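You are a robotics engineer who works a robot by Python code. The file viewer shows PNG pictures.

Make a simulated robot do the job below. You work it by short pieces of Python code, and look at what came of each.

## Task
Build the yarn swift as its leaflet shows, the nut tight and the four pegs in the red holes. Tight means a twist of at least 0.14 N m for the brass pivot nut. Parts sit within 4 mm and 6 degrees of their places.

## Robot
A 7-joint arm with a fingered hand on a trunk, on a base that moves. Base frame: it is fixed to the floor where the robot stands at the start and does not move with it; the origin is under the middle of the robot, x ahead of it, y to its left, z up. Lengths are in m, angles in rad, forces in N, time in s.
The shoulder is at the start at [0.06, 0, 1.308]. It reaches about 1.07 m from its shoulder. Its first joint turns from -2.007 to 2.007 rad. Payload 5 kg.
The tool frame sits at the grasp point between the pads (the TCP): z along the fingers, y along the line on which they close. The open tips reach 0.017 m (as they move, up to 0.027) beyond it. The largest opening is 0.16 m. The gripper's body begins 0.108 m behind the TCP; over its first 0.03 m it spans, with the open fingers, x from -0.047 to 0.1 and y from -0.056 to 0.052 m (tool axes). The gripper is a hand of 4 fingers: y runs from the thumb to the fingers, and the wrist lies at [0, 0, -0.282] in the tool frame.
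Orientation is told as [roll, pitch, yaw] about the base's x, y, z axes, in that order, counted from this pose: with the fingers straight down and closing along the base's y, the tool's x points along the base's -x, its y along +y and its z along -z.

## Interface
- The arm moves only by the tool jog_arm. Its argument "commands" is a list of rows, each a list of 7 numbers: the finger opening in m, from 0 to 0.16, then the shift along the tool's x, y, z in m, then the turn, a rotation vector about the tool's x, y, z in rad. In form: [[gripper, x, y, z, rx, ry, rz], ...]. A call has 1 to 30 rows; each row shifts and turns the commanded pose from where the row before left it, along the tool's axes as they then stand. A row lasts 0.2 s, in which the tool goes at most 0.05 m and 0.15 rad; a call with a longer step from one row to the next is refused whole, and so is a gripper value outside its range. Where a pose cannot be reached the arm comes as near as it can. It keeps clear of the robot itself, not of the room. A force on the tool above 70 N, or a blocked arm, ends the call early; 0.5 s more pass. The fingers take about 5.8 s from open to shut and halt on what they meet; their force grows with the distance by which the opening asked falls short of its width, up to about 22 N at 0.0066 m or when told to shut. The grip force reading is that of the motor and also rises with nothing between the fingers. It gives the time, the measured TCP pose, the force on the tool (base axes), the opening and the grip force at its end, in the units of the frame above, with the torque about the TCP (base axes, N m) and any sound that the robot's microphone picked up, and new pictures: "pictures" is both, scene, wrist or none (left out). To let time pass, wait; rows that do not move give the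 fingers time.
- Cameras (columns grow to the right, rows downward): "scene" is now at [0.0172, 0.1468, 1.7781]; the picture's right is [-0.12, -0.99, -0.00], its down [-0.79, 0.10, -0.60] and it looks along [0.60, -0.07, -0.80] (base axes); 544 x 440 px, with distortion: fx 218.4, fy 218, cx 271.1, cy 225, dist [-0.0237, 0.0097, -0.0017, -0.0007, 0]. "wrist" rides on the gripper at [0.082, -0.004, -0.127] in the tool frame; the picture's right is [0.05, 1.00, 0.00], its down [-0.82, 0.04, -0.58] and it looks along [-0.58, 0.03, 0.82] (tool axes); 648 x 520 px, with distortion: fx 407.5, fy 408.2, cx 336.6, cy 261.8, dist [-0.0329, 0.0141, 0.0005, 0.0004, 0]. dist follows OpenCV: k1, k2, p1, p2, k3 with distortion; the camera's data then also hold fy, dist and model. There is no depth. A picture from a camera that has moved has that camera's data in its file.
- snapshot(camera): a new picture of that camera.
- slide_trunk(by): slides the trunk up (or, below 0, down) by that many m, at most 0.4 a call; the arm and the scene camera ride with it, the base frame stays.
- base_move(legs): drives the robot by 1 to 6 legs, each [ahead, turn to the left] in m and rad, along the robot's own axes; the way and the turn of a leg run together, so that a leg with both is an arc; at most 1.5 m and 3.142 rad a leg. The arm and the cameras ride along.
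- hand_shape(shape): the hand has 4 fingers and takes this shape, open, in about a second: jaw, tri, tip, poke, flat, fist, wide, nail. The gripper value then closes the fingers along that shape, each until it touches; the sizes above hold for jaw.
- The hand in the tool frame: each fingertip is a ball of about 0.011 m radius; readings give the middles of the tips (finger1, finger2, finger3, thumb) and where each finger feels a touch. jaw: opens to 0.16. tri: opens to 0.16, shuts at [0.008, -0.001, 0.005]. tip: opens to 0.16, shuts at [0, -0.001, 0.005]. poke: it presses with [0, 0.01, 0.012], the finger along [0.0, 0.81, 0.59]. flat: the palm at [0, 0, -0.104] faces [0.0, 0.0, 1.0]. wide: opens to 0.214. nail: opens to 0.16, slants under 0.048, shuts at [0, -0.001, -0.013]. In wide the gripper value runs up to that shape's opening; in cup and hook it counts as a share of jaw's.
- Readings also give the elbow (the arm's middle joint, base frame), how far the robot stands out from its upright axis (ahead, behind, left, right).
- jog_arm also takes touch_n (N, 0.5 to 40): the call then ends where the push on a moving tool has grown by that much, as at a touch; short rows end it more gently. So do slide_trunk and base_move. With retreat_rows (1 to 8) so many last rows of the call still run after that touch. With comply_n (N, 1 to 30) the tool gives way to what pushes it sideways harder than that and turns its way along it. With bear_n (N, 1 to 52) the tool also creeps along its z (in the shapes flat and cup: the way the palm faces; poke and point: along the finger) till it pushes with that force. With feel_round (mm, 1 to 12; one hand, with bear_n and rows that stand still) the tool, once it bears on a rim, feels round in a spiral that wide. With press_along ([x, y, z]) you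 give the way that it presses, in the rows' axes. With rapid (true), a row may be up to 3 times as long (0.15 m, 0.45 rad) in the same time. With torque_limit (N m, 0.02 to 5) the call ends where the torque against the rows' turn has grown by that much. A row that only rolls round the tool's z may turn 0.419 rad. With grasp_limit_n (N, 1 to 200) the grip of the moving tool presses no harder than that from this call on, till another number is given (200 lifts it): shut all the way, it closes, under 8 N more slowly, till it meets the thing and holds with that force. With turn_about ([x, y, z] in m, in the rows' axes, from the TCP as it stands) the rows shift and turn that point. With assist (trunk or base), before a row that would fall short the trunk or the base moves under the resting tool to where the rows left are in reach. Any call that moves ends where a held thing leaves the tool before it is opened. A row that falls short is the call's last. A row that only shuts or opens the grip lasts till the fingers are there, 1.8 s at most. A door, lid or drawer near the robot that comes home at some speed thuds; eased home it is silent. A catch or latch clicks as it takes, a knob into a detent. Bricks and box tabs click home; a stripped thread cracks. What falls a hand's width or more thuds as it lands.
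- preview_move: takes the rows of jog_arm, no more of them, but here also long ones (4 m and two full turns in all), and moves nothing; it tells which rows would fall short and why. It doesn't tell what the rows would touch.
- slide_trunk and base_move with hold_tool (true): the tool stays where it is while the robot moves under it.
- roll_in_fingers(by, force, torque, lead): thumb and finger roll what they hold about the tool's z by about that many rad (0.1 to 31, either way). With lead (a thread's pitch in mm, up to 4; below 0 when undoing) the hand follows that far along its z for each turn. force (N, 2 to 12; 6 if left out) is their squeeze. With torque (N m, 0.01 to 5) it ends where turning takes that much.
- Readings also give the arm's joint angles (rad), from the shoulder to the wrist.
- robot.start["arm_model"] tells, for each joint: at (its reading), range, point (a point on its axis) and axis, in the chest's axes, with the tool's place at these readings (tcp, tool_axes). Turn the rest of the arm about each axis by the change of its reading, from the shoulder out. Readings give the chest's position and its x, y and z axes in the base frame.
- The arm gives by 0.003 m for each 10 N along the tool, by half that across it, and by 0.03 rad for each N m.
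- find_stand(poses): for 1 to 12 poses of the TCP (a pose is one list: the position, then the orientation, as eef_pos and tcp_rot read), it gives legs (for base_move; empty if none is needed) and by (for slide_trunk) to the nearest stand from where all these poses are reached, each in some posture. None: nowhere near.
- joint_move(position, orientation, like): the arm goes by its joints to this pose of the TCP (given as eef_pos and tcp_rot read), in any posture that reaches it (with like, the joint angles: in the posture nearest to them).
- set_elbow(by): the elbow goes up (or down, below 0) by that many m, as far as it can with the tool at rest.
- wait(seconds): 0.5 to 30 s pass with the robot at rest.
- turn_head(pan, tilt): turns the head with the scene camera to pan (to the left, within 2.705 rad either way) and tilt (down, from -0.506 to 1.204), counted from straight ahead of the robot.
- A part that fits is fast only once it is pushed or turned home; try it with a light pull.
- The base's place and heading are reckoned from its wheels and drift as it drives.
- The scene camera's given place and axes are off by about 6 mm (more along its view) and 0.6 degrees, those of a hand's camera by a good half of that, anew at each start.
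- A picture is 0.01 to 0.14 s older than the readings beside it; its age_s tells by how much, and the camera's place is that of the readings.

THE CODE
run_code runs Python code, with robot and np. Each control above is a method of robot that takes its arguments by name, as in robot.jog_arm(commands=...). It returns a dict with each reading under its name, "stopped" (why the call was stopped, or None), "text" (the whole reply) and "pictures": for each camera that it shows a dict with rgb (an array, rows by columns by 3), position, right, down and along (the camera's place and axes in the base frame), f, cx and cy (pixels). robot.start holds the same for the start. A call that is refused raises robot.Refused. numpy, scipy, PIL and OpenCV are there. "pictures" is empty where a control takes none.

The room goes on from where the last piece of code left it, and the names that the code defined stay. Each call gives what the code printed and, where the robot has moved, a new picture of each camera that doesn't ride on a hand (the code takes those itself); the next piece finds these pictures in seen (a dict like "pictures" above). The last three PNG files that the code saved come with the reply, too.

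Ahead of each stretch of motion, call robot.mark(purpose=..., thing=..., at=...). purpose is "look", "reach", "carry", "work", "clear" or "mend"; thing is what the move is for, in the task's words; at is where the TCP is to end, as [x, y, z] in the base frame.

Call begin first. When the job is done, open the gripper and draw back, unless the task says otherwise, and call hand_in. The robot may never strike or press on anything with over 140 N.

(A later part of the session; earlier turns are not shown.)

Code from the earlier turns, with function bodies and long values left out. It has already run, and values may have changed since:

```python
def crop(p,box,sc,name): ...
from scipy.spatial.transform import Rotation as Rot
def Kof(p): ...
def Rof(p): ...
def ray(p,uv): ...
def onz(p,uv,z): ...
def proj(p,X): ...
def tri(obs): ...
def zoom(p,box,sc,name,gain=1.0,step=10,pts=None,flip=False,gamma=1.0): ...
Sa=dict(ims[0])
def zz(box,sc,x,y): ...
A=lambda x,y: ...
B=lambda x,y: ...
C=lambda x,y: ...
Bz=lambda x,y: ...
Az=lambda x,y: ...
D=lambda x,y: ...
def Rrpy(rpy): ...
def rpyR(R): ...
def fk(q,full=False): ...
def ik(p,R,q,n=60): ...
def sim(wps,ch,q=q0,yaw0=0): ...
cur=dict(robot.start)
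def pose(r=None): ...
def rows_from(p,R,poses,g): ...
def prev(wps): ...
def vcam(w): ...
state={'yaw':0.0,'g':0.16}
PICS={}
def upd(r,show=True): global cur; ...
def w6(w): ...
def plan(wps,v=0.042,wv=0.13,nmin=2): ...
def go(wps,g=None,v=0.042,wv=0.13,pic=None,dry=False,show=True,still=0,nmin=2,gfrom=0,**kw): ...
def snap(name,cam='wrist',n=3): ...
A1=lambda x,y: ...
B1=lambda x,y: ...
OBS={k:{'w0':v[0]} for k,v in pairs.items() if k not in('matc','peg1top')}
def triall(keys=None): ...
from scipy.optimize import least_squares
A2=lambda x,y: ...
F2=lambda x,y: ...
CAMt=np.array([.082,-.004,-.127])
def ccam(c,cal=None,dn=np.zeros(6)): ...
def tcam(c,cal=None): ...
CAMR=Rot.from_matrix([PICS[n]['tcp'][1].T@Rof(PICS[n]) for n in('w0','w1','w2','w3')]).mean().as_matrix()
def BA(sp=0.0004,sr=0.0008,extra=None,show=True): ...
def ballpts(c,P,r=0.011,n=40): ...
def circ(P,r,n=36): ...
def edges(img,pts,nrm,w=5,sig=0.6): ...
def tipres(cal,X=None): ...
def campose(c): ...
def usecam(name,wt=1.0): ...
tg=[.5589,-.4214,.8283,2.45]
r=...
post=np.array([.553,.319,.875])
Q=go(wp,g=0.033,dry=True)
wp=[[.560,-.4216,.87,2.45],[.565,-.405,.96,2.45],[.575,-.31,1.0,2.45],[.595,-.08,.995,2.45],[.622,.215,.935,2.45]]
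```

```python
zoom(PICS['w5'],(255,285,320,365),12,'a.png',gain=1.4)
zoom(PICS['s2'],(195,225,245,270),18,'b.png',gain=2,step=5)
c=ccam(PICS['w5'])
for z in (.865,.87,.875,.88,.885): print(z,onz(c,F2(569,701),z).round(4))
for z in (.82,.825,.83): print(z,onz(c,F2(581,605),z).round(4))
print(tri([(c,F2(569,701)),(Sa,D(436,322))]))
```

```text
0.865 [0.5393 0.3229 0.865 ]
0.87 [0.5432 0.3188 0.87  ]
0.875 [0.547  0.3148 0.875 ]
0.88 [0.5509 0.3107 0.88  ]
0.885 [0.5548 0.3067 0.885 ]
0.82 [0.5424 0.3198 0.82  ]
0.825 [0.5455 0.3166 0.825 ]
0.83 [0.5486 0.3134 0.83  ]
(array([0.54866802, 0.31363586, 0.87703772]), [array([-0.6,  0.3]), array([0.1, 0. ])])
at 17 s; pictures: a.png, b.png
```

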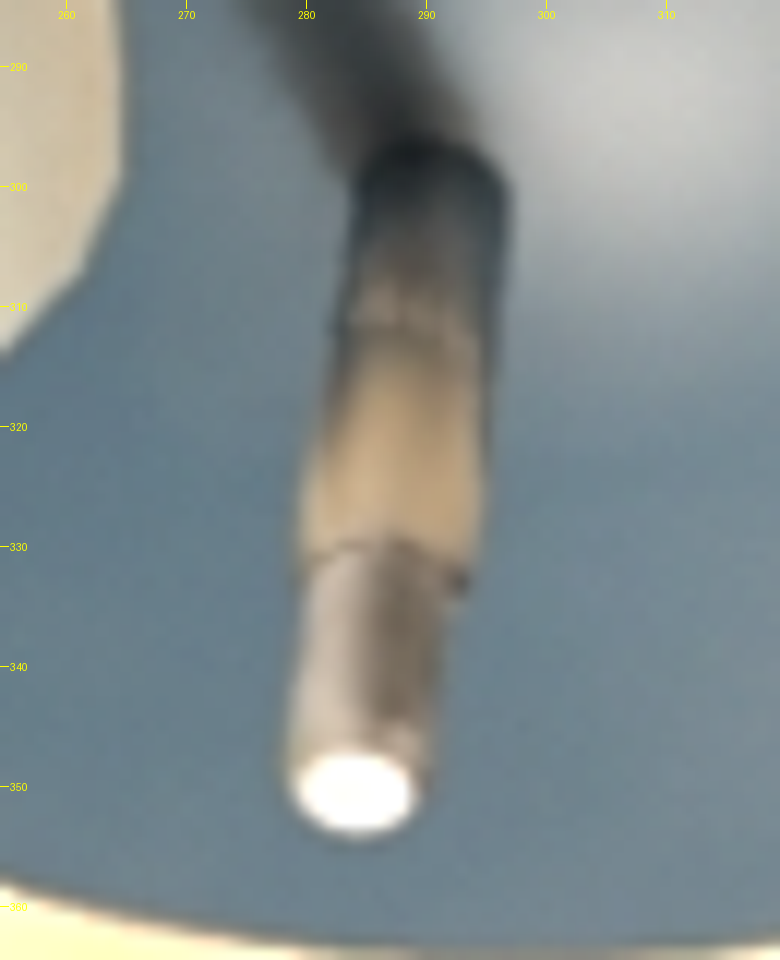

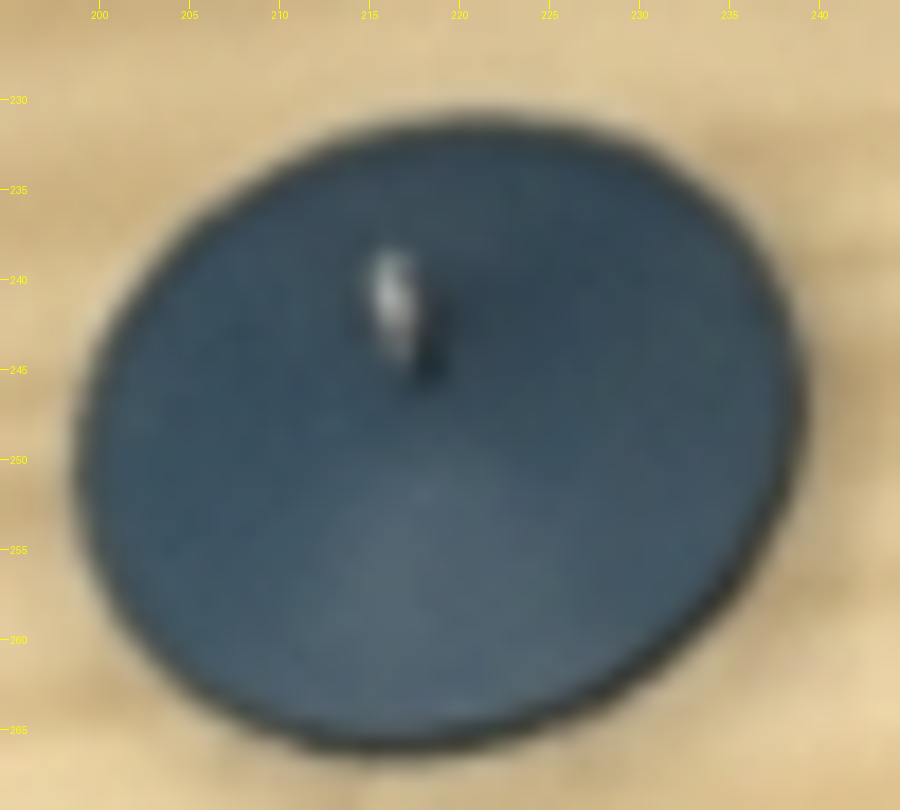

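```python
OBS['post']={'w5':zz((255,285),12,355,792)}
tg=[.537,.3235,.926,2.45]
print(proj(vcam(tg),[[.546,.316,.874]]))
robot.mark(purpose='carry',thing='white spacer to the post of the base',at=tg[:3])
go([tg],pic='w6',v=0.035);usecam('w6')
zoom(PICS['w6'],(285,105,405,290),6,'a.png',gain=1.0)
```

```text
[[337.45258913 161.29794391]]
time: 18.4
eef_pos: [0.5356, 0.3241, 0.9285]
tcp_rot: [0.002, 0.0, 2.448]
ft_force: [-0.1, -0.4, -0.9]
moment: [0.01, 0.0, -0.01]
opening: 0.0349
grasp_force: 6.9
shape: jaw
fingertips: [[0.0298, 0.0253, 0.0051], [0.0003, 0.0289, 0.0056], [-0.0294, 0.025, 0.0055], [-0.0002, -0.0287, 0.0039]]
touch: [-, [0.0009, 0.0213, 0.0061], -, [-0.0003, -0.0183, 0.005]]
joint angles: [-0.435, 0.67, 0.216, 1.693, -0.435, 0.93, 2.756]
elbow: [0.3035, 0.123, 1.4578]
joints allow a turn about the tool's z of: [1.745, -6.109]
chest position: [0.0008, -0.0002, 1.1786]
cam tcp [0.5352 0.3253 0.9294] [3.0000e-04 1.2000e-03 2.4494e+00]
at 18 s; pictures: scene, w6.png, a.png
```

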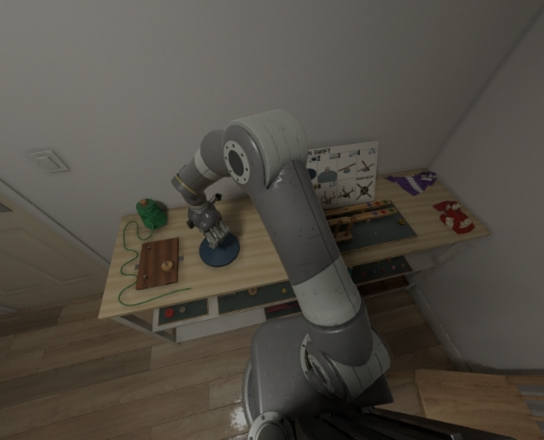

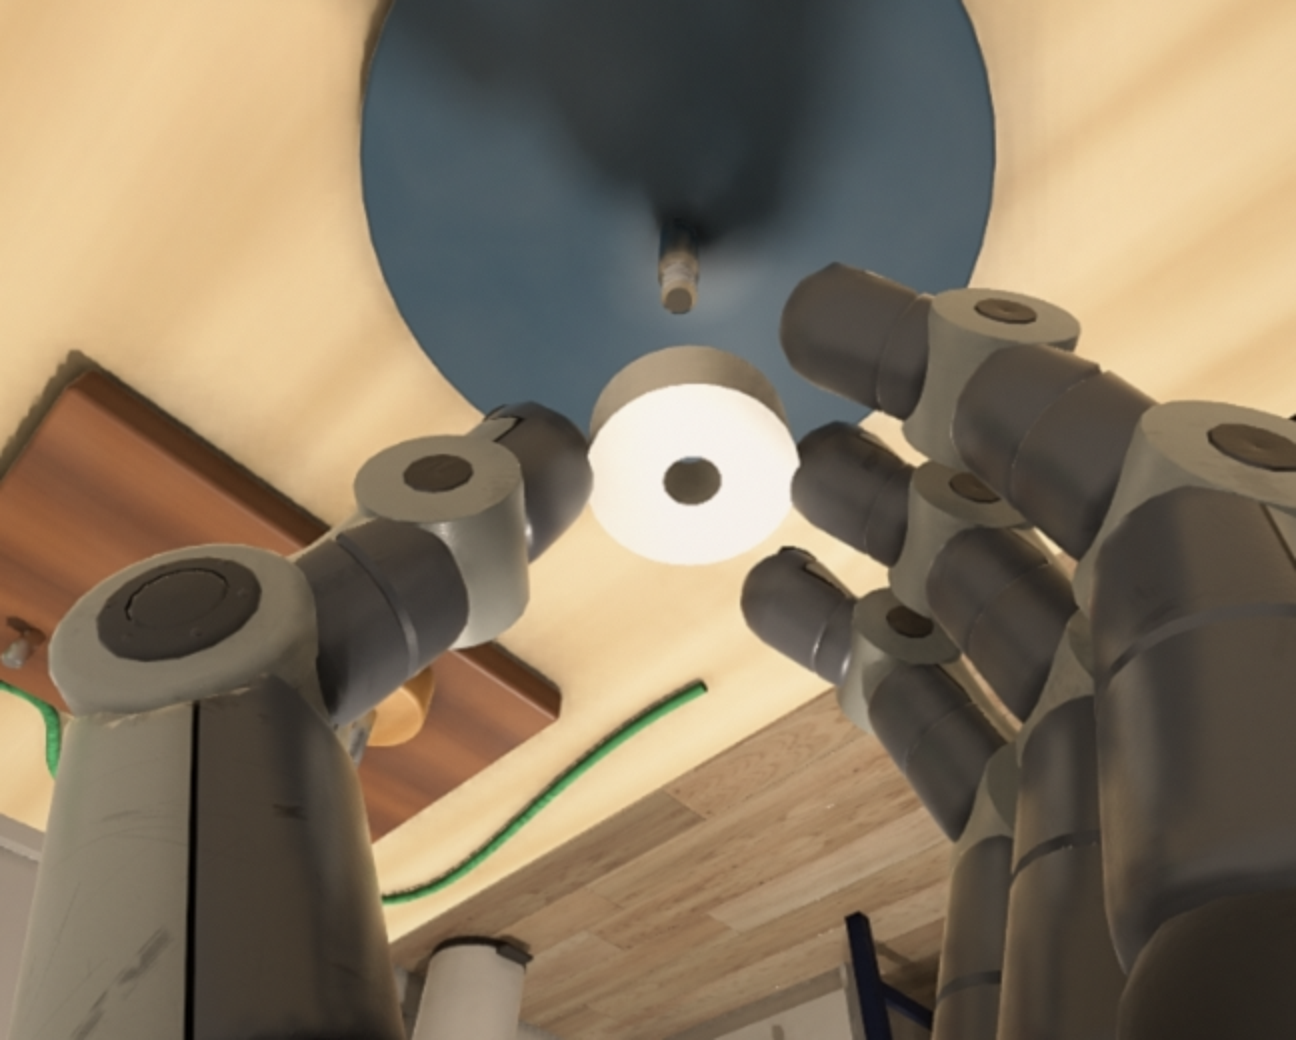

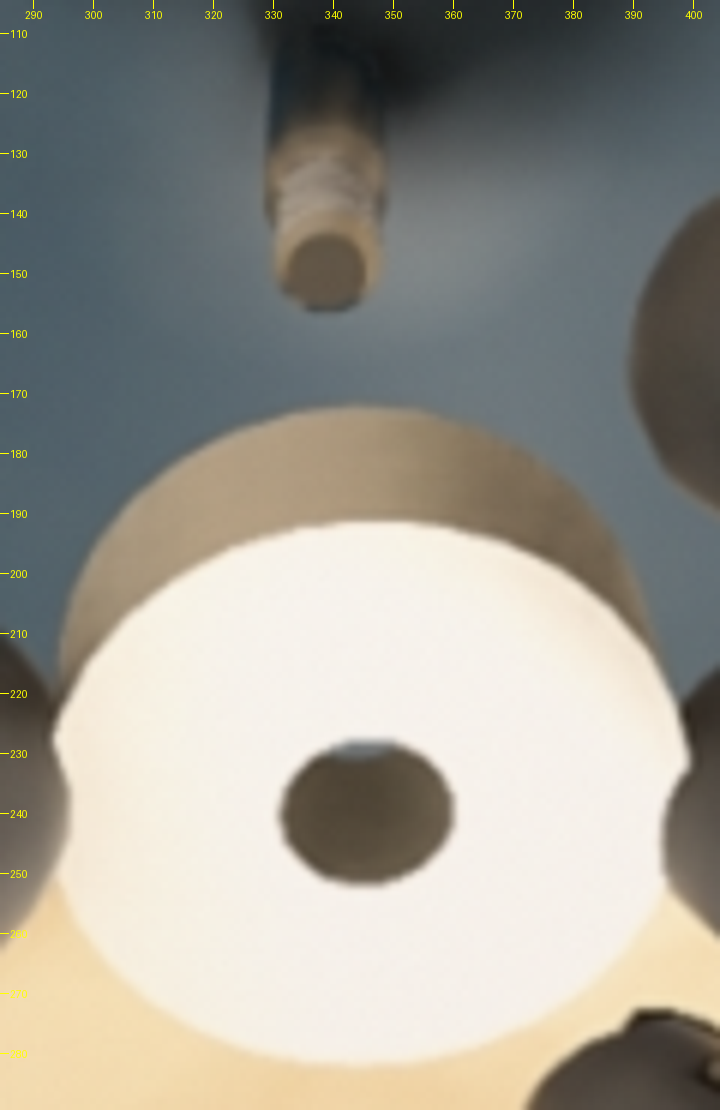

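```python
OBS['post']['w6']=zz((285,105),6,326,271)
OBS['yend']={'w5':F2(634,852),'w6':F2(704,686)}
OBS['bc1']={'w5':F2(515,877),'w6':F2(558,718)}
CAL,XX=BA(sp=0.0007,sr=0.001,extra=tipres)
def circ3(P,n,r,t):
    n=np.array(n,float)/np.linalg.norm(n);a=np.array([1.,0,0])-n*n[0];a/=np.linalg.norm(a);b=np.cross(n,a)
    return np.array(P)+r*(np.outer(np.cos(t),a)+np.outer(np.sin(t),b))
def curve_pn(c,f,t):
    P=proj(c,f(t));T=proj(c,f(t+1e-4))-P;T/=np.linalg.norm(T,axis=1)[:,None];return P,np.c_[T[:,1],-T[:,0]]
def fitcurves(model,x0,ws=(5,3,2),thr=6,prior=None,sc=None):
    # model(x) -> list of (cam, f(t), t)
    x=np.array(x0,float)
    for w in ws:
        data=[]
        for c,f,t in model(x):
            P,N=curve_pn(c,f,t);E,st=edges(c['rgb'],P,N,w)
            ok=(st>thr)&(P[:,0]>3)&(P[:,1]>3)&(P[:,0]<c['rgb'].shape[1]-4)&(P[:,1]<c['rgb'].shape[0]-4);data.append((E,N,ok))
        def res(x):
            r=[(((proj(c,f(t))-E)*N).sum(1))[ok] for (c,f,t),(E,N,ok) in zip(model(x),data)]
            if prior is not None:r.append(0.3*(x-np.array(x0))/np.array(prior))
            return np.concatenate(r)
        s=least_squares(res,x,loss='cauchy',f_scale=0.4 if w<4 else 1.0,x_scale=sc if sc is not None else 0.001);x=s.x
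    print('n',len(s.fun),'med',np.median(np.abs(s.fun)).round(2),'x',x.round(4))
    return x
dg=lambda a,b,n:np.radians(np.linspace(a,b,n))
def spmodel(name):
    c=tcam(PICS[name])
    def m(x):
        n=np.array([x[3],x[4],1.]);n/=np.linalg.norm(n)
        return [(c,lambda t:circ3(x[:3],n,.02,t),np.r_[dg(-65,65,30),dg(120,240,30)]),(c,lambda t:circ3(x[:3],n,x[5],t),dg(0,350,36)),(c,lambda t:circ3(x[:3]+n*x[6],n,.02,t),dg(-55,55,24))]
    return m
xs=fitcurves(spmodel('w6'),[0,0,.003,0,0,.0054,.016])
xs4=fitcurves(spmodel('w4'),[0,0,.003,0,0,.0054,.016])
c=ccam(PICS['w6']);P=XX['post']
pts=np.vstack([proj(c,circ([P[0],P[1],.822],.09,72)),proj(c,circ([P[0],P[1],.822],.005,12))]+[proj(cc,f(t)) for cc,f,t in spmodel('w6')(xs)])
zoom(c,(170,0,510,300),4,'a.png',pts=pts)
c=ccam(PICS['w5'])
pts=np.vstack([proj(c,circ([P[0],P[1],.822],.09,72)),proj(c,circ([P[0],P[1],.822],.005,12))])
zoom(c,(160,150,430,380),4,'b.png',pts=pts,gain=1.3)
```

```text
cost 69.0 225 cal [ 0.7 -1.5  0.5 -3.5 -8.4  0.8] sd [0.4 0.4 0.3 2.1 1.8 1.7]
w0 [-0.3  0.4  0.1  0.4  0.3  0.2]
w1 [ 0.1 -0.  -0.1 -0.1 -0.2  0.6]
w2 [ 0.5 -0.2  0.3 -0.  -0.8  0.1]
w3 [ 0.8 -0.2 -0.   0.2 -0.2 -1.6]
w4 [-1.1  0.  -0.3 -0.3  0.6  1.2]
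w5 [0.4 0.3 0.1 0.1 0.2 0.5]
w6 [-0.4 -0.3 -0.1 -0.1 -0.2 -0.6]
nut [ 0.582  -0.5559  0.8253] [1.6 0.6 1.7]
spacer [ 0.5598 -0.4214  0.8261] [0.5 0.5 0.8]
n_g [ 0.646  -0.5257  0.8381] [2.  0.7 1.8]
n_r [ 0.6409 -0.481   0.8381] [1.9 0.6 1.7]
n_b [ 0.6359 -0.4362  0.8382] [0.6 0.6 1.1]
f_g [ 0.7027 -0.5195  0.8385] [2.4 0.7 1.9]
f_r [ 0.6979 -0.4749  0.8382] [2.3 0.7 1.8]
f_b [ 0.6924 -0.4304  0.8386] [2.2 0.8 1.7]
f_b2 [ 0.6638 -0.1827  0.8392] [2.4 1.6 1.7]
f_c [ 0.6791 -0.3058  0.8379] [2.  1.1 1.5]
rackc [ 0.5199 -0.2868  0.8285] [1.3 0.9 1.4]
n_c [ 0.6215 -0.3121  0.8303] [0.6 0.8 0.9]
pin1 [ 0.5397 -0.4098  0.8156] [1.3 0.7 1.4]
pin2 [ 0.5309 -0.3408  0.8172] [0.5 0.6 0.8]
post [0.5473 0.3153 0.8756] [1.  1.  1.8]
yend [0.3718 0.4308 0.7973] [3.7 2.8 3.7]
bc1 [0.4008 0.4929 0.8038] [3.7 4.  4. ]
n 120 med 0.07 x [ 0.0005  0.0024  0.0014  0.0008 -0.0281  0.0053  0.016 ]
n 120 med 0.06 x [ 0.0008  0.0022  0.0004  0.001  -0.0212  0.0053  0.0158]
at 18 s; pictures: a.png, b.png
```

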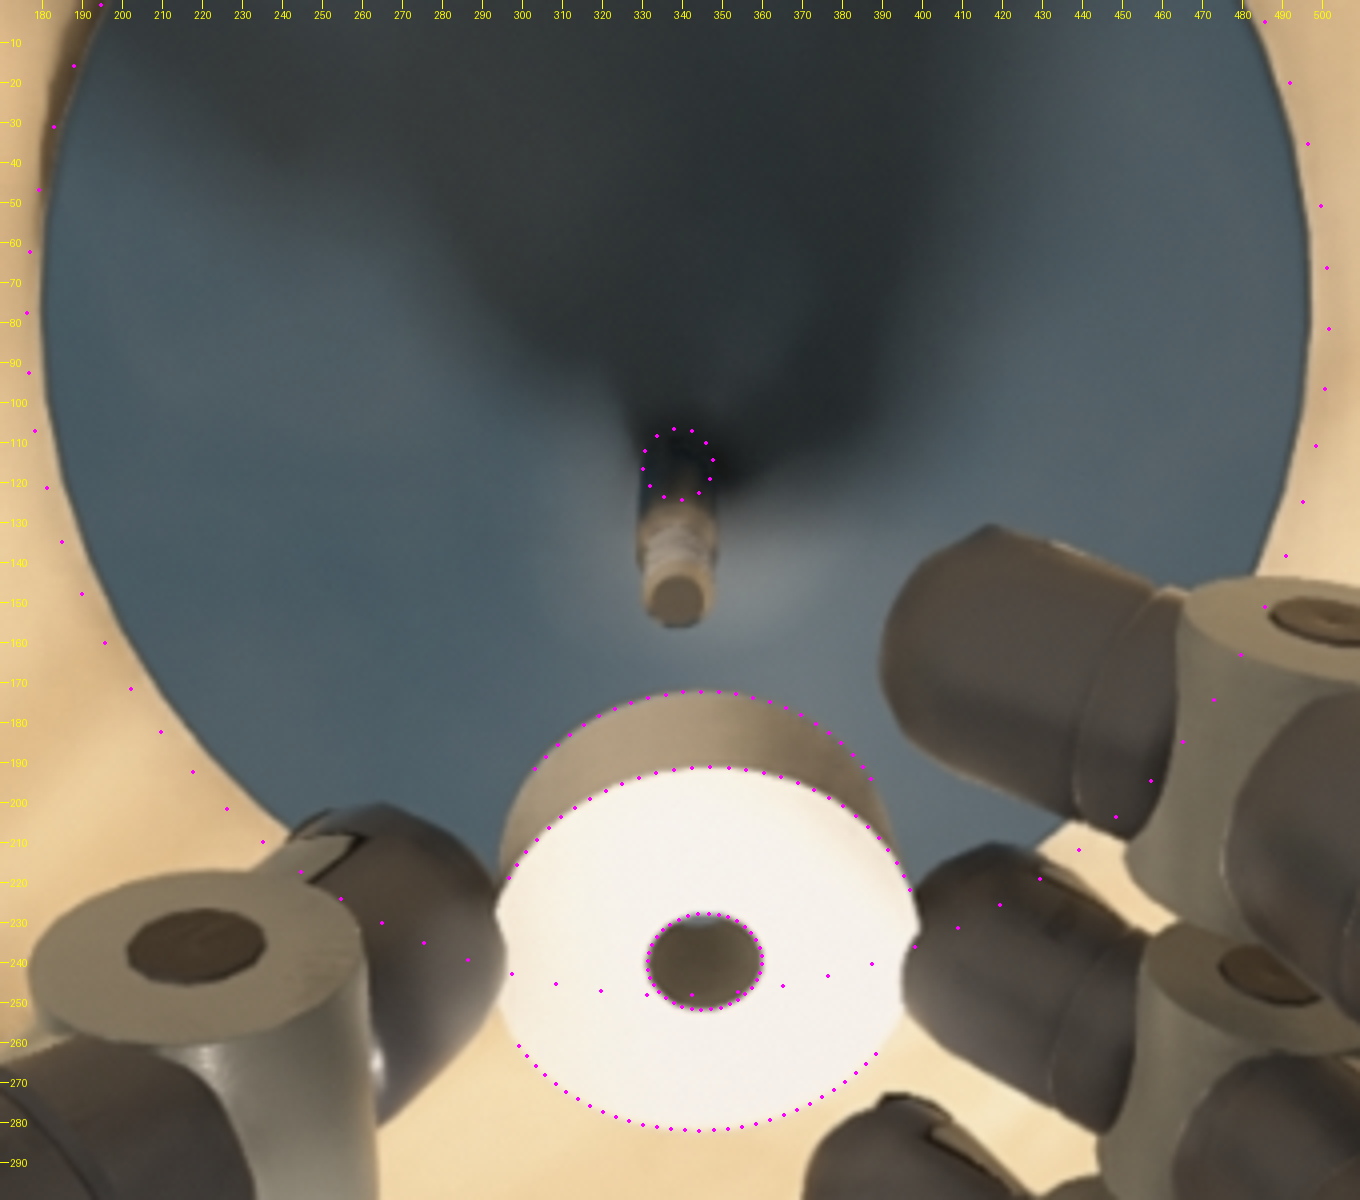

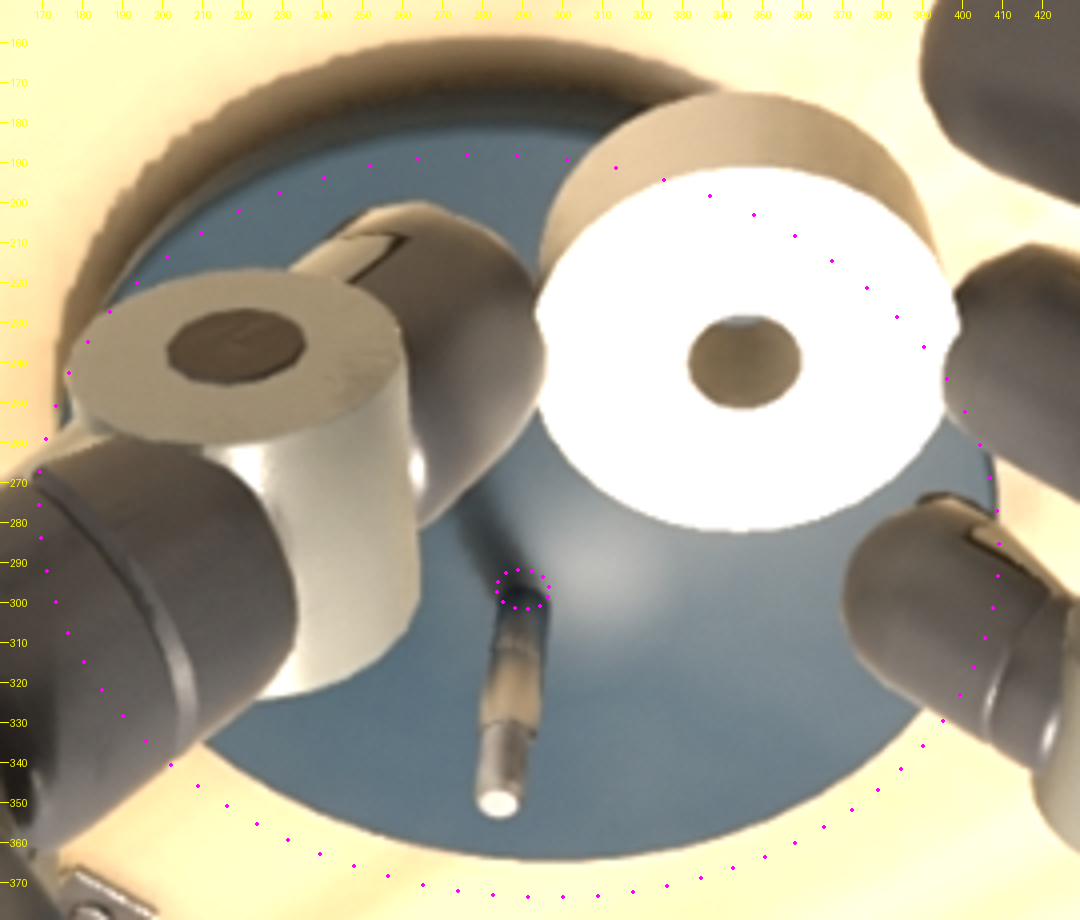

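```python
def rimangles(c,P,r=.09):
    t=dg(0,357,120);Pp,N=curve_pn(c,lambda t:circ3(P,[0,0,1],r,t),t);a=c['rgb'].astype(float);ok=[]
    for p,n in zip(Pp,N):
        v=[]
        for s in(-7,7):
            u=(p+s*n).round().astype(int)
            v.append(a[u[1],u[0]] if 0<=u[0]<648 and 0<=u[1]<520 else np.zeros(3))
        v.sort(key=lambda x:x[0]);ok.append(v[0][2]>v[0][0]*1.15+2 and v[1][0]>130 and v[1][0]>v[1][2]*1.2)
    return t[np.array(ok)]
def fitdisc(name,P0,r=.09):
    c=ccam(PICS[name]);x=np.array(P0)
    for it in range(2):
        t=rimangles(c,x);x=fitcurves(lambda x:[(c,lambda t:circ3(x,[0,0,1],r,t),t)],x,ws=(6,3))
    return x
d5=fitdisc('w5',[.5473,.3153,.813]);d6=fitdisc('w6',[.5473,.3153,.813])
for n,d in(('w5',d5),('w6',d6)):
    o,dr=ray(ccam(PICS[n]),OBS['post'][n]);s=(d[:2]-o[:2])@dr[:2]/(dr[:2]@dr[:2]);print(n,(o+s*dr).round(4))
```

```text
n 36 med 0.05 x [0.5477 0.3139 0.813 ]
n 35 med 0.05 x [0.5476 0.314  0.8128]
n 40 med 0.09 x [0.5484 0.3148 0.8147]
n 42 med 0.09 x [0.5484 0.3148 0.8147]
w5 [0.5477 0.3141 0.8764]
w6 [0.5486 0.315  0.8786]
at 18 s; pictures: none, as the robot has not moved
```

```python
HP=0.0637
def unw(rpy):
    rpy=np.array(rpy,float);rpy[2]+=2*np.pi*np.round((state['yaw']-rpy[2])/(2*np.pi));return rpy
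def target(Pw,pt,R): return list(np.array(Pw)-R@np.array(pt))+list(unw(rpyR(R)))
nsp=np.array([xs[3],xs[4],1]);spb=xs[:3]+nsp*.016
Rt=Rrpy([0,0,2.45])@Rot.from_rotvec([-.022,0,0]).as_matrix()
tg=target(d6+[0,0,HP+.004],spb,Rt);print(np.round(tg,4))
robot.mark(purpose='carry',thing='white spacer onto the post',at=[tg[0],tg[1],.846])
go([tg],v=0.016,pic='w7');usecam('w7')
d7=fitdisc('w7',d6);p,R=campose(PICS['w7']);print('post-spacer',(d7+[0,0,HP]-(p+R@spb)).round(4))
```

```text
[0.5495 0.3169 0.8998 0.022  0.     2.45  ]
time: 19.6
eef_pos: [0.5515, 0.3145, 0.8986]
tcp_rot: [0.021, 0.0, 2.449]
ft_force: [0.5, -0.3, -0.2]
moment: [0.04, 0.0, 0.0]
opening: 0.0349
grasp_force: 6.7
shape: jaw
fingertips: [[0.0298, 0.0253, 0.0051], [0.0003, 0.0289, 0.0056], [-0.0294, 0.025, 0.0055], [-0.0002, -0.0287, 0.0039]]
touch: [-, [0.0012, 0.0222, 0.0058], -, [-0.0002, -0.0179, 0.0034]]
joint angles: [-0.429, 0.747, 0.195, 1.644, -0.44, 0.92, 2.737]
elbow: [0.3223, 0.1286, 1.4386]
joints allow a turn about the tool's z of: [1.745, -6.109]
chest position: [0.0009, -0.0003, 1.1786]
cam tcp [0.551  0.316  0.8967] [0.0208 0.0035 2.4482]
n 44 med 0.13 x [0.5486 0.3149 0.8131]
n 44 med 0.13 x [0.5486 0.3149 0.8131]
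post-spacer [-0.0014  0.0011 -0.0025]
at 20 s; pictures: scene, w7.png
```

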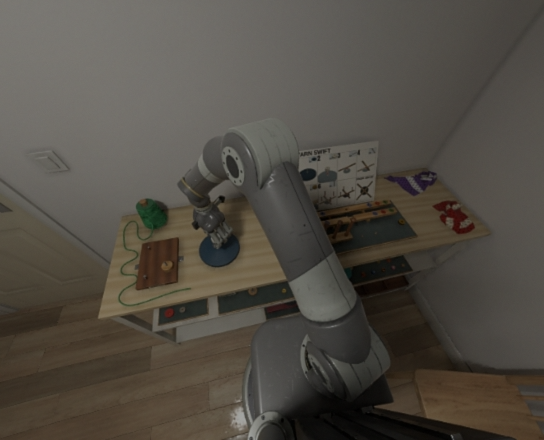

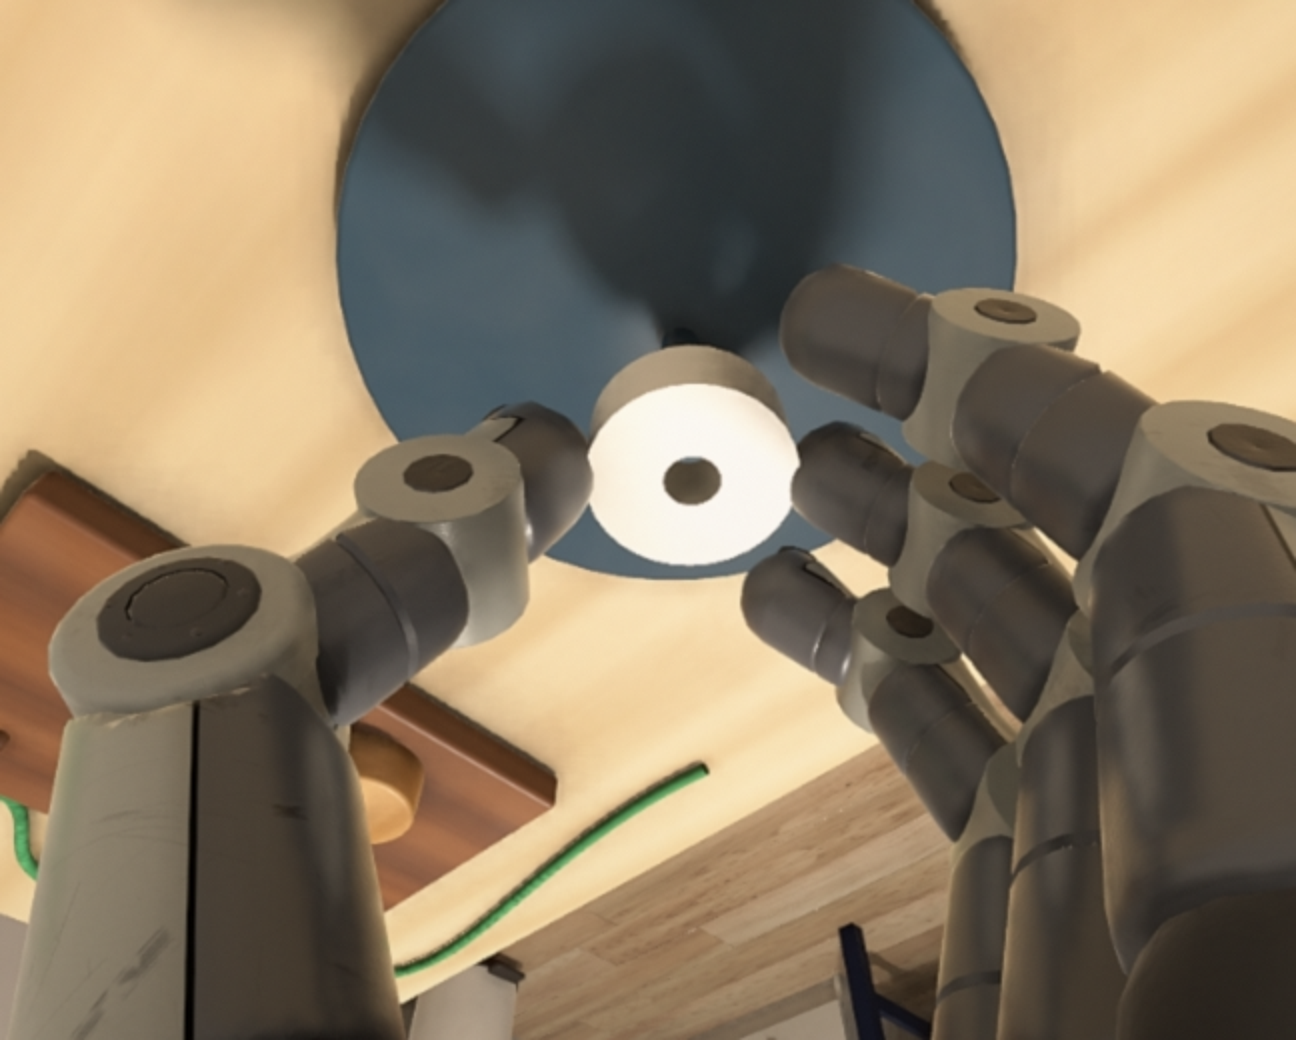

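```python
def steps(ds,g=None,pic=None,show=True,**kw):
    # ds: base-frame shifts, optionally followed by a base-frame rotation vector
    p,R=pose();g=state['g'] if g is None else g;rows=[]
    for d in ds:
        d=np.array(list(d)+[0]*(6-len(d)),float)
        rows.append([float(g)]+[float(x) for x in R.T@d[:3]]+[float(x) for x in R.T@d[3:]]);R=Rot.from_rotvec(d[3:]).as_matrix()@R
    state['g']=g;r=upd(robot.jog_arm(commands=rows,**kw),show)
    if pic:snap(pic);usecam(pic)
    return r
r=steps([[-.0014,.0011,-.0005],[0,0,-.002]]+[[0,0,-.004]]*11+[[0,0,-.002]]*4,touch_n=3,pic='w8')
d8=fitdisc('w8',d6);xs8=fitcurves(spmodel('w8'),xs);p,R=campose(PICS['w8']);print('post-spacer',(d8+[0,0,HP]-(p+R@spb)).round(4))
```

```text
time: 23.6
eef_pos: [0.5506, 0.3156, 0.8484]
tcp_rot: [0.021, 0.001, 2.449]
ft_force: [-0.7, -0.1, 1.1]
moment: [0.03, 0.01, -0.02]
opening: 0.0349
grasp_force: 6.8
shape: jaw
fingertips: [[0.0298, 0.0253, 0.0051], [0.0003, 0.0289, 0.0056], [-0.0294, 0.025, 0.0055], [-0.0002, -0.0287, 0.0039]]
touch: [-, [0.0015, 0.0219, 0.0055], -, [-0.0005, -0.0174, 0.0041]]
joint angles: [-0.452, 0.833, 0.169, 1.639, -0.421, 0.82, 2.775]
elbow: [0.3382, 0.1419, 1.4098]
joints allow a turn about the tool's z of: [1.571, -6.109]
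chest position: [0.0008, -0.0002, 1.1786]
stopped in row 17: the force on the tool changed by as much as was asked; the commanded pose now lies on the row's line, as far along as the tool got
cam tcp [0.55   0.3176 0.8489] [2.0800e-02 8.0000e-04 2.4488e+00]
n 46 med 0.15 x [0.5486 0.3155 0.8157]
n 47 med 0.15 x [0.5486 0.3155 0.8158]
n 106 med 0.11 x [ 0.0009  0.0022  0.0006  0.0032 -0.0189  0.0055  0.0158]
post-spacer [-0.0004  0.0001  0.0479]
at 24 s; pictures: scene, w8.png
```

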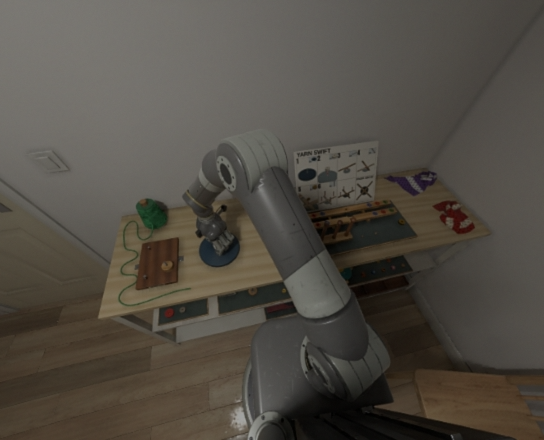

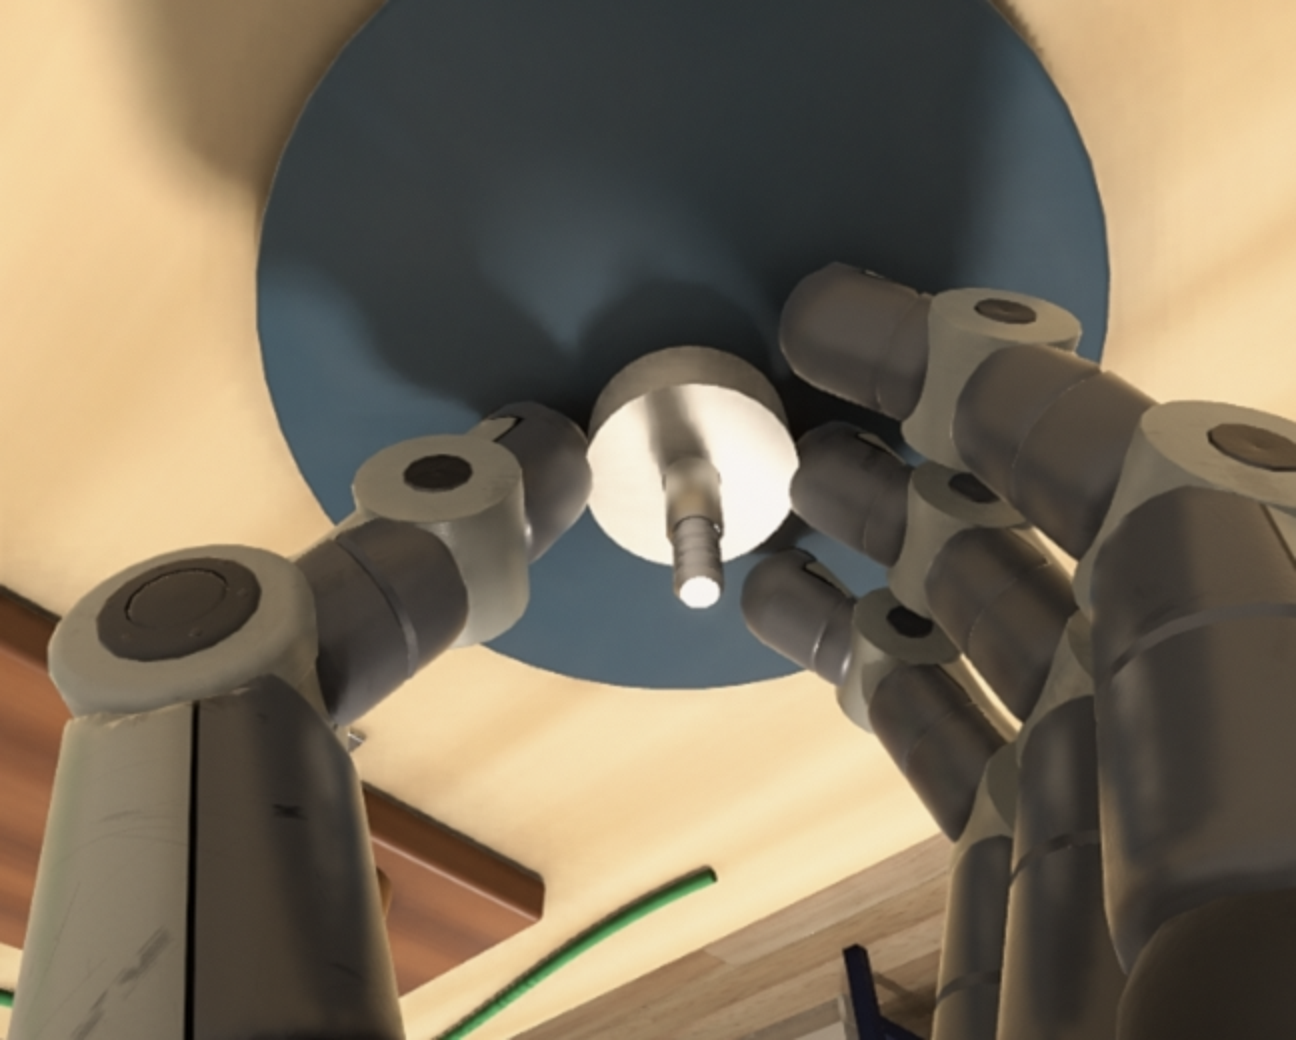

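```python
OBS['post']['w8']=F2(699,592);OBS['yend'].update(w7=F2(706,768),w8=F2(714,874));OBS['bc1'].update(w7=F2(553,807),w8=F2(539,922))
L1=lambda x,y:zz((170,230),4,1360-x,1160-y)
OBS['lf8']={'w0':A(735,933),'w1':L1(995,854),'w2':F2(498.5,782.5)}
OBS['lf7']={'w0':B(125,915),'w1':L1(724,812),'w2':F2(653,799)}
CAL,XX=BA(sp=0.0008,sr=0.001,extra=tipres,show=False)
for k in('post','lf8','lf7','f_c','n_c','n_g','f_g','f_b2','nut'):print(k,XX[k].round(4))
c=tcam(PICS['w8'])
def onx(c,uv,x):
    o,d=ray(c,uv);return o+d*(x-o[0])/d[0]
for x in(.010,.012,.014):
    print(x,[onx(c,uv,x+o).round(4) for uv,o in((F2(1006,310),.03),(F2(975,487),0),(F2(909,622),-.03))])
for nm,uv,x in(('DIPout',F2(1081,328),.042),('PIP',F2(1255,446),.043),('PIPin',F2(1135,425),.043),('tIP',F2(438,473),.013),('tIPout',F2(355,485),.013),('tMCP',F2(179,609),.016),('tMCPout',F2(50,660),.016),('tnail',F2(490,420),.0)):
    print(nm,onx(c,uv,x).round(4))
th=0.114;ex=np.array([np.cos(th),np.sin(th),0]);ey=np.array([-np.sin(th),np.cos(th),0])
T=lambda P:np.array([(P-XX['f_c'])@ex,(P-XX['f_c'])@ey,P[2]]).round(4)
print('lf8',T(XX['lf8']),'lf7',T(XX['lf7']),'n_c',T(XX['n_c']))
c1=ccam(PICS['w1'])
for nm,u1,us in(('TL',F2(942,988),C(96,155)),('TR',F2(378,950),C(711,65))):
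    X,e=tri([(c1,u1),(Sa,us)]);print(nm,T(X),e)
c3=ccam(PICS['w3'])
for uv in(F2(97,404),F2(250,200),F2(380,0),F2(648,0),F2(400,290),F2(225,485)):print(T(onz(c3,uv,.8381)))
X,e=tri([(ccam(PICS['w0']),B(655,858)),(c1,B1(712,800)),(ccam(PICS['w2']),F2(988,838))]);print('peg1',X.round(4),T(X),e)
```

```text
cost 120.5 241 cal [ 0.8 -1.3  0.6 -2.3 -9.3  1.4] sd [0.4 0.4 0.3 2.1 1.7 1.7]
post [0.5505 0.3135 0.8811]
lf8 [ 0.7723 -0.4276  0.8613]
lf7 [ 0.767  -0.3254  0.8579]
f_c [ 0.6792 -0.3062  0.8384]
n_c [ 0.6215 -0.3126  0.8308]
n_g [ 0.6455 -0.5259  0.8391]
f_g [ 0.702  -0.5199  0.8395]
f_b2 [ 0.6646 -0.1829  0.8392]
nut [ 0.5815 -0.556   0.8262]
0.01 [array([ 0.04  ,  0.0472, -0.0085]), array([ 0.01  ,  0.0496, -0.0113]), array([-0.02  ,  0.0446, -0.0125])]
0.012 [array([ 0.042 ,  0.0448, -0.0141]), array([ 0.012 ,  0.0481, -0.0145]), array([-0.018 ,  0.0437, -0.0147])]
0.014 [array([ 0.044 ,  0.0423, -0.0196]), array([ 0.014 ,  0.0466, -0.0176]), array([-0.016 ,  0.0427, -0.0169])]
DIPout [ 0.042   0.0536 -0.0195]
PIP [ 0.043   0.0581 -0.0531]
PIPin [ 0.043   0.0466 -0.0496]
tIP [ 0.013  -0.0386 -0.0184]
tIPout [ 0.013  -0.0503 -0.0227]
tMCP [ 0.016  -0.0605 -0.0548]
tMCPout [ 0.016  -0.0703 -0.0637]
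tnail [ 0.     -0.039   0.0226]
lf8 [ 0.0787 -0.1312  0.8613] lf7 [ 0.0851 -0.029   0.8579] n_c [-5.800e-02  2.000e-04  8.308e-01]
TL [0.2005 0.226  1.0669] [array([-0.7,  1.1]), array([-0.2,  0.4])]
TR [ 0.1924 -0.1914  1.0676] [array([-1.2,  1.2]), array([-0.3,  0.3])]
[-0.0444 -0.0142  0.8381]
[-0.0455 -0.0754  0.8381]
[-0.0439 -0.1183  0.8381]
[-0.0734 -0.1493  0.8381]
[-0.0745 -0.0814  0.8381]
[-0.0736 -0.0154  0.8381]
peg1 [ 0.5384 -0.2593  0.9482] [-0.1346  0.0627  0.9482] [array([ 0.8, -0.6]), array([ 0.1, -1.1]), array([-1.5,  2. ])]
at 24 s; pictures: none, as the robot has not moved
```

```python
robot.mark(purpose='clear',thing='white spacer',at=[.55,.317,.91])
steps([[0,0,0]],g=0.05,show=False)
YA=np.pi/2+th
gA=XX['n_c']-0.051*ey
tg=[gA[0],gA[1],.872,YA]
robot.mark(purpose='reach',thing='lower arm (notch up)',at=tg[:3])
wp=[[.55,.317,.905,2.45],[.56,.26,.965,2.40],[.60,-.03,1.0,2.0],[.625,-.27,.995,YA+.03],[gA[0],gA[1]+.008,.94,YA],tg]
go(wp,g=0.038,gfrom=4,pic='w9');usecam('w9');snap('s9','scene');
```

```text
time: 30.0
eef_pos: [0.6273, -0.364, 0.8723]
tcp_rot: [0.004, 0.003, 1.693]
ft_force: [-0.6, 0.3, 0.4]
moment: [-0.03, 0.01, -0.01]
opening: 0.0391
grasp_force: 0.1
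shape: jaw
fingertips: [[0.0303, 0.0302, 0.0054], [-0.001, 0.0285, 0.0057], [-0.0299, 0.0294, 0.0063], [0.0003, -0.0319, 0.0038]]
joint angles: [0.531, 0.965, -0.063, 1.272, -0.223, 1.059, 2.133]
elbow: [0.35, -0.1741, 1.367]
joints allow a turn about the tool's z of: [1.92, -5.585]
chest position: [0.0009, -0.0004, 1.1784]
cam tcp [ 0.6279 -0.3631  0.8714] [0.0028 0.0057 1.69  ]
at 30 s; pictures: scene, w9.png, s9.png
```

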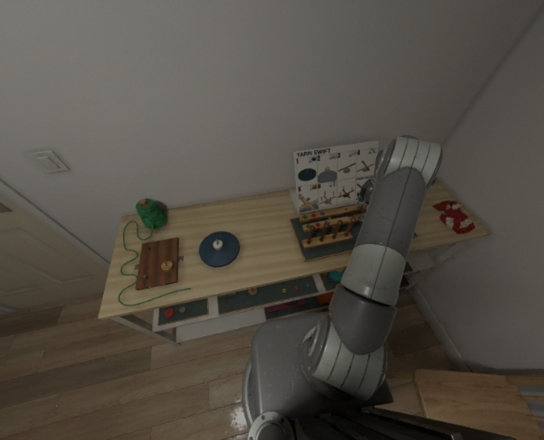

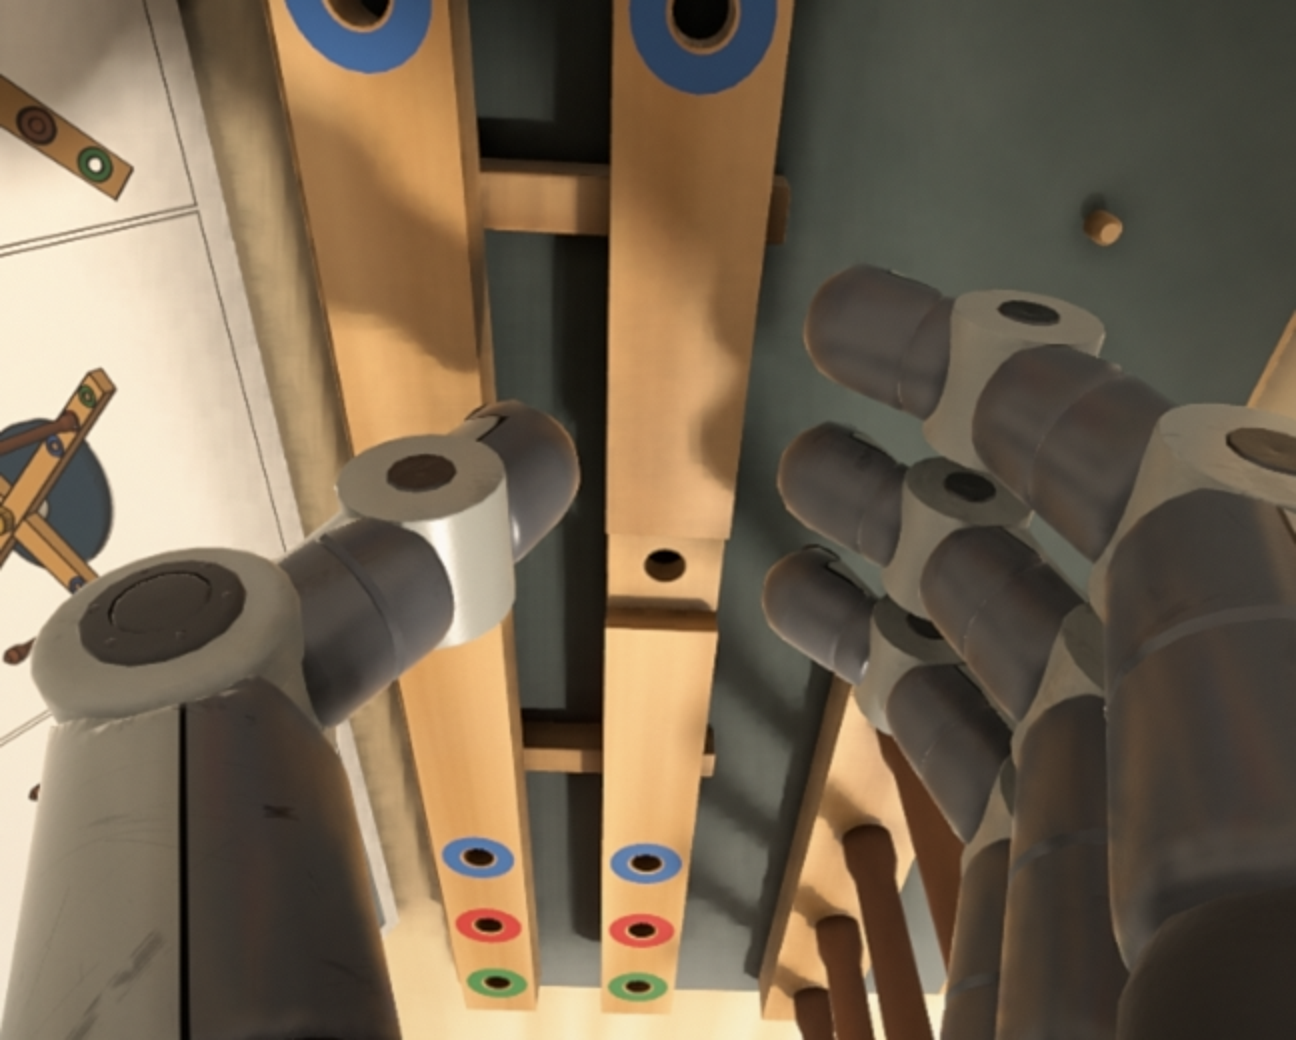

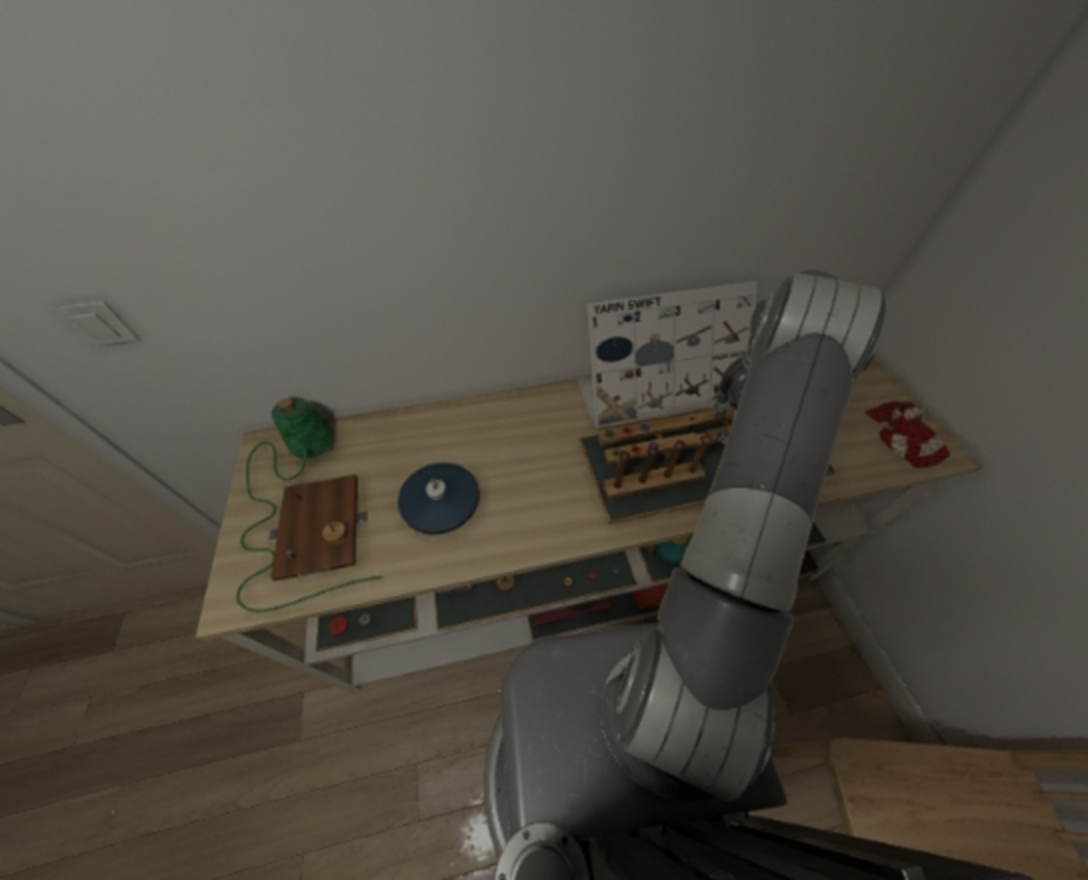

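```python
def armframe(x,R0_):
    return np.array(x[:3]),R0_@Rot.from_rotvec(x[3:6]).as_matrix()
# arm frame: origin at top centre, x along (like tool x), y across, z down
AP=dict(w=.015,rr=.013,rh=.0053,nh=.0155)
def armcurves(c,P,R,ap,rings,segs,hole=None,notch=(),half=None):
    L=[];Z=[0,0,1]
    for s in rings:L.append((c,lambda t,s=s:P+circ3([s,0,0],Z,ap['rr'],t)@R.T,np.r_[dg(-60,60,9),dg(120,240,9)]))
    if hole is not None:L.append((c,lambda t:P+circ3([0,0,hole],Z,ap['rh'],t)@R.T,dg(0,345,24)))
    for sg,a,b in segs:L.append((c,lambda t,sg=sg:P+np.c_[t,0*t+sg*ap['w'],0*t]@R.T,np.arange(a,b,.005)))
    for sg in notch:L.append((c,lambda t,sg=sg:P+np.c_[0*t+sg*ap['nh'],t,0*t]@R.T,np.linspace(-.012,.012,8)))
    return L
def drawc(L,name,box=(130,0,520,520),sc=3,gain=1.0):
    zoom(L[0][0],box,sc,name,pts=np.vstack([proj(c,f(t)) for c,f,t in L]),gain=gain,step=20)
c=ccam(PICS['w9']);RA=Rrpy([0,0,YA])
def mA(x):
    P,R=armframe(x,RA);return armcurves(c,P,R,dict(w=x[6],rr=x[7],rh=x[8],nh=x[9]),[.125,-.125,-.17,-.215],[(1,.02,.11),(-1,.02,.11),(1,-.21,-.02),(-1,-.21,-.02)],.008,(1,-1))
def initarm(c,obs,P0,R0_):
    def res(x):
        P,R=armframe(x,R0_);return np.r_[(proj(c,P+np.array([o[0] for o in obs])@R.T)-np.array([o[1] for o in obs])).ravel(),x[3]/0.01]
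    s=least_squares(res,np.r_[P0,0,0,0],x_scale=.001);print('init',s.x.round(4),np.abs(s.fun).max().round(2));return s.x
x0=initarm(c,[([0,0,.008],F2(664,565)),([-.125,0,0],F2(646,862)),([-.17,0,0],F2(641,930)),([-.215,0,0],F2(637,986)),([.125,0,0],F2(702,12))],[.6215,-.3126,.838],RA)
xa=fitcurves(mA,np.r_[x0,.015,.013,.0053,.0155],ws=(4,2,2))
drawc(mA(xa),'a.png')
P,R=armframe(xa,RA);p,Rt=campose(PICS['w9']);print('in tool',(Rt.T@(P-p)).round(4),Rot.from_matrix(Rt.T@R).as_rotvec().round(4),rpyR(R).round(4))
for uv in(F2(455,100),F2(472,340),F2(520,800),F2(283,100),F2(335,370),F2(432,850)):print((R.T@(onz(c,uv,P[2])-P)).round(4))
```

```text
init [ 6.226e-01 -3.120e-01  8.377e-01  0.000e+00  2.000e-04  3.700e-03] 0.25
n 213 med 0.09 x [ 0.6224 -0.3117  0.8377 -0.005  -0.0018  0.0036  0.0151  0.0123  0.0054
  0.0155]
in tool [-0.0519 -0.0007  0.0334] [-0.0023 -0.0075  0.0087] [ 0.005  -0.0018  1.6812]
[ 0.1095 -0.043  -0.0004]
[ 0.0642 -0.0436 -0.0003]
[-0.0916 -0.0417 -0.    ]
[ 0.108  -0.0736 -0.0006]
[ 0.0558 -0.0735 -0.0005]
[-0.1212 -0.0732 -0.0002]
at 30 s; pictures: a.png
```

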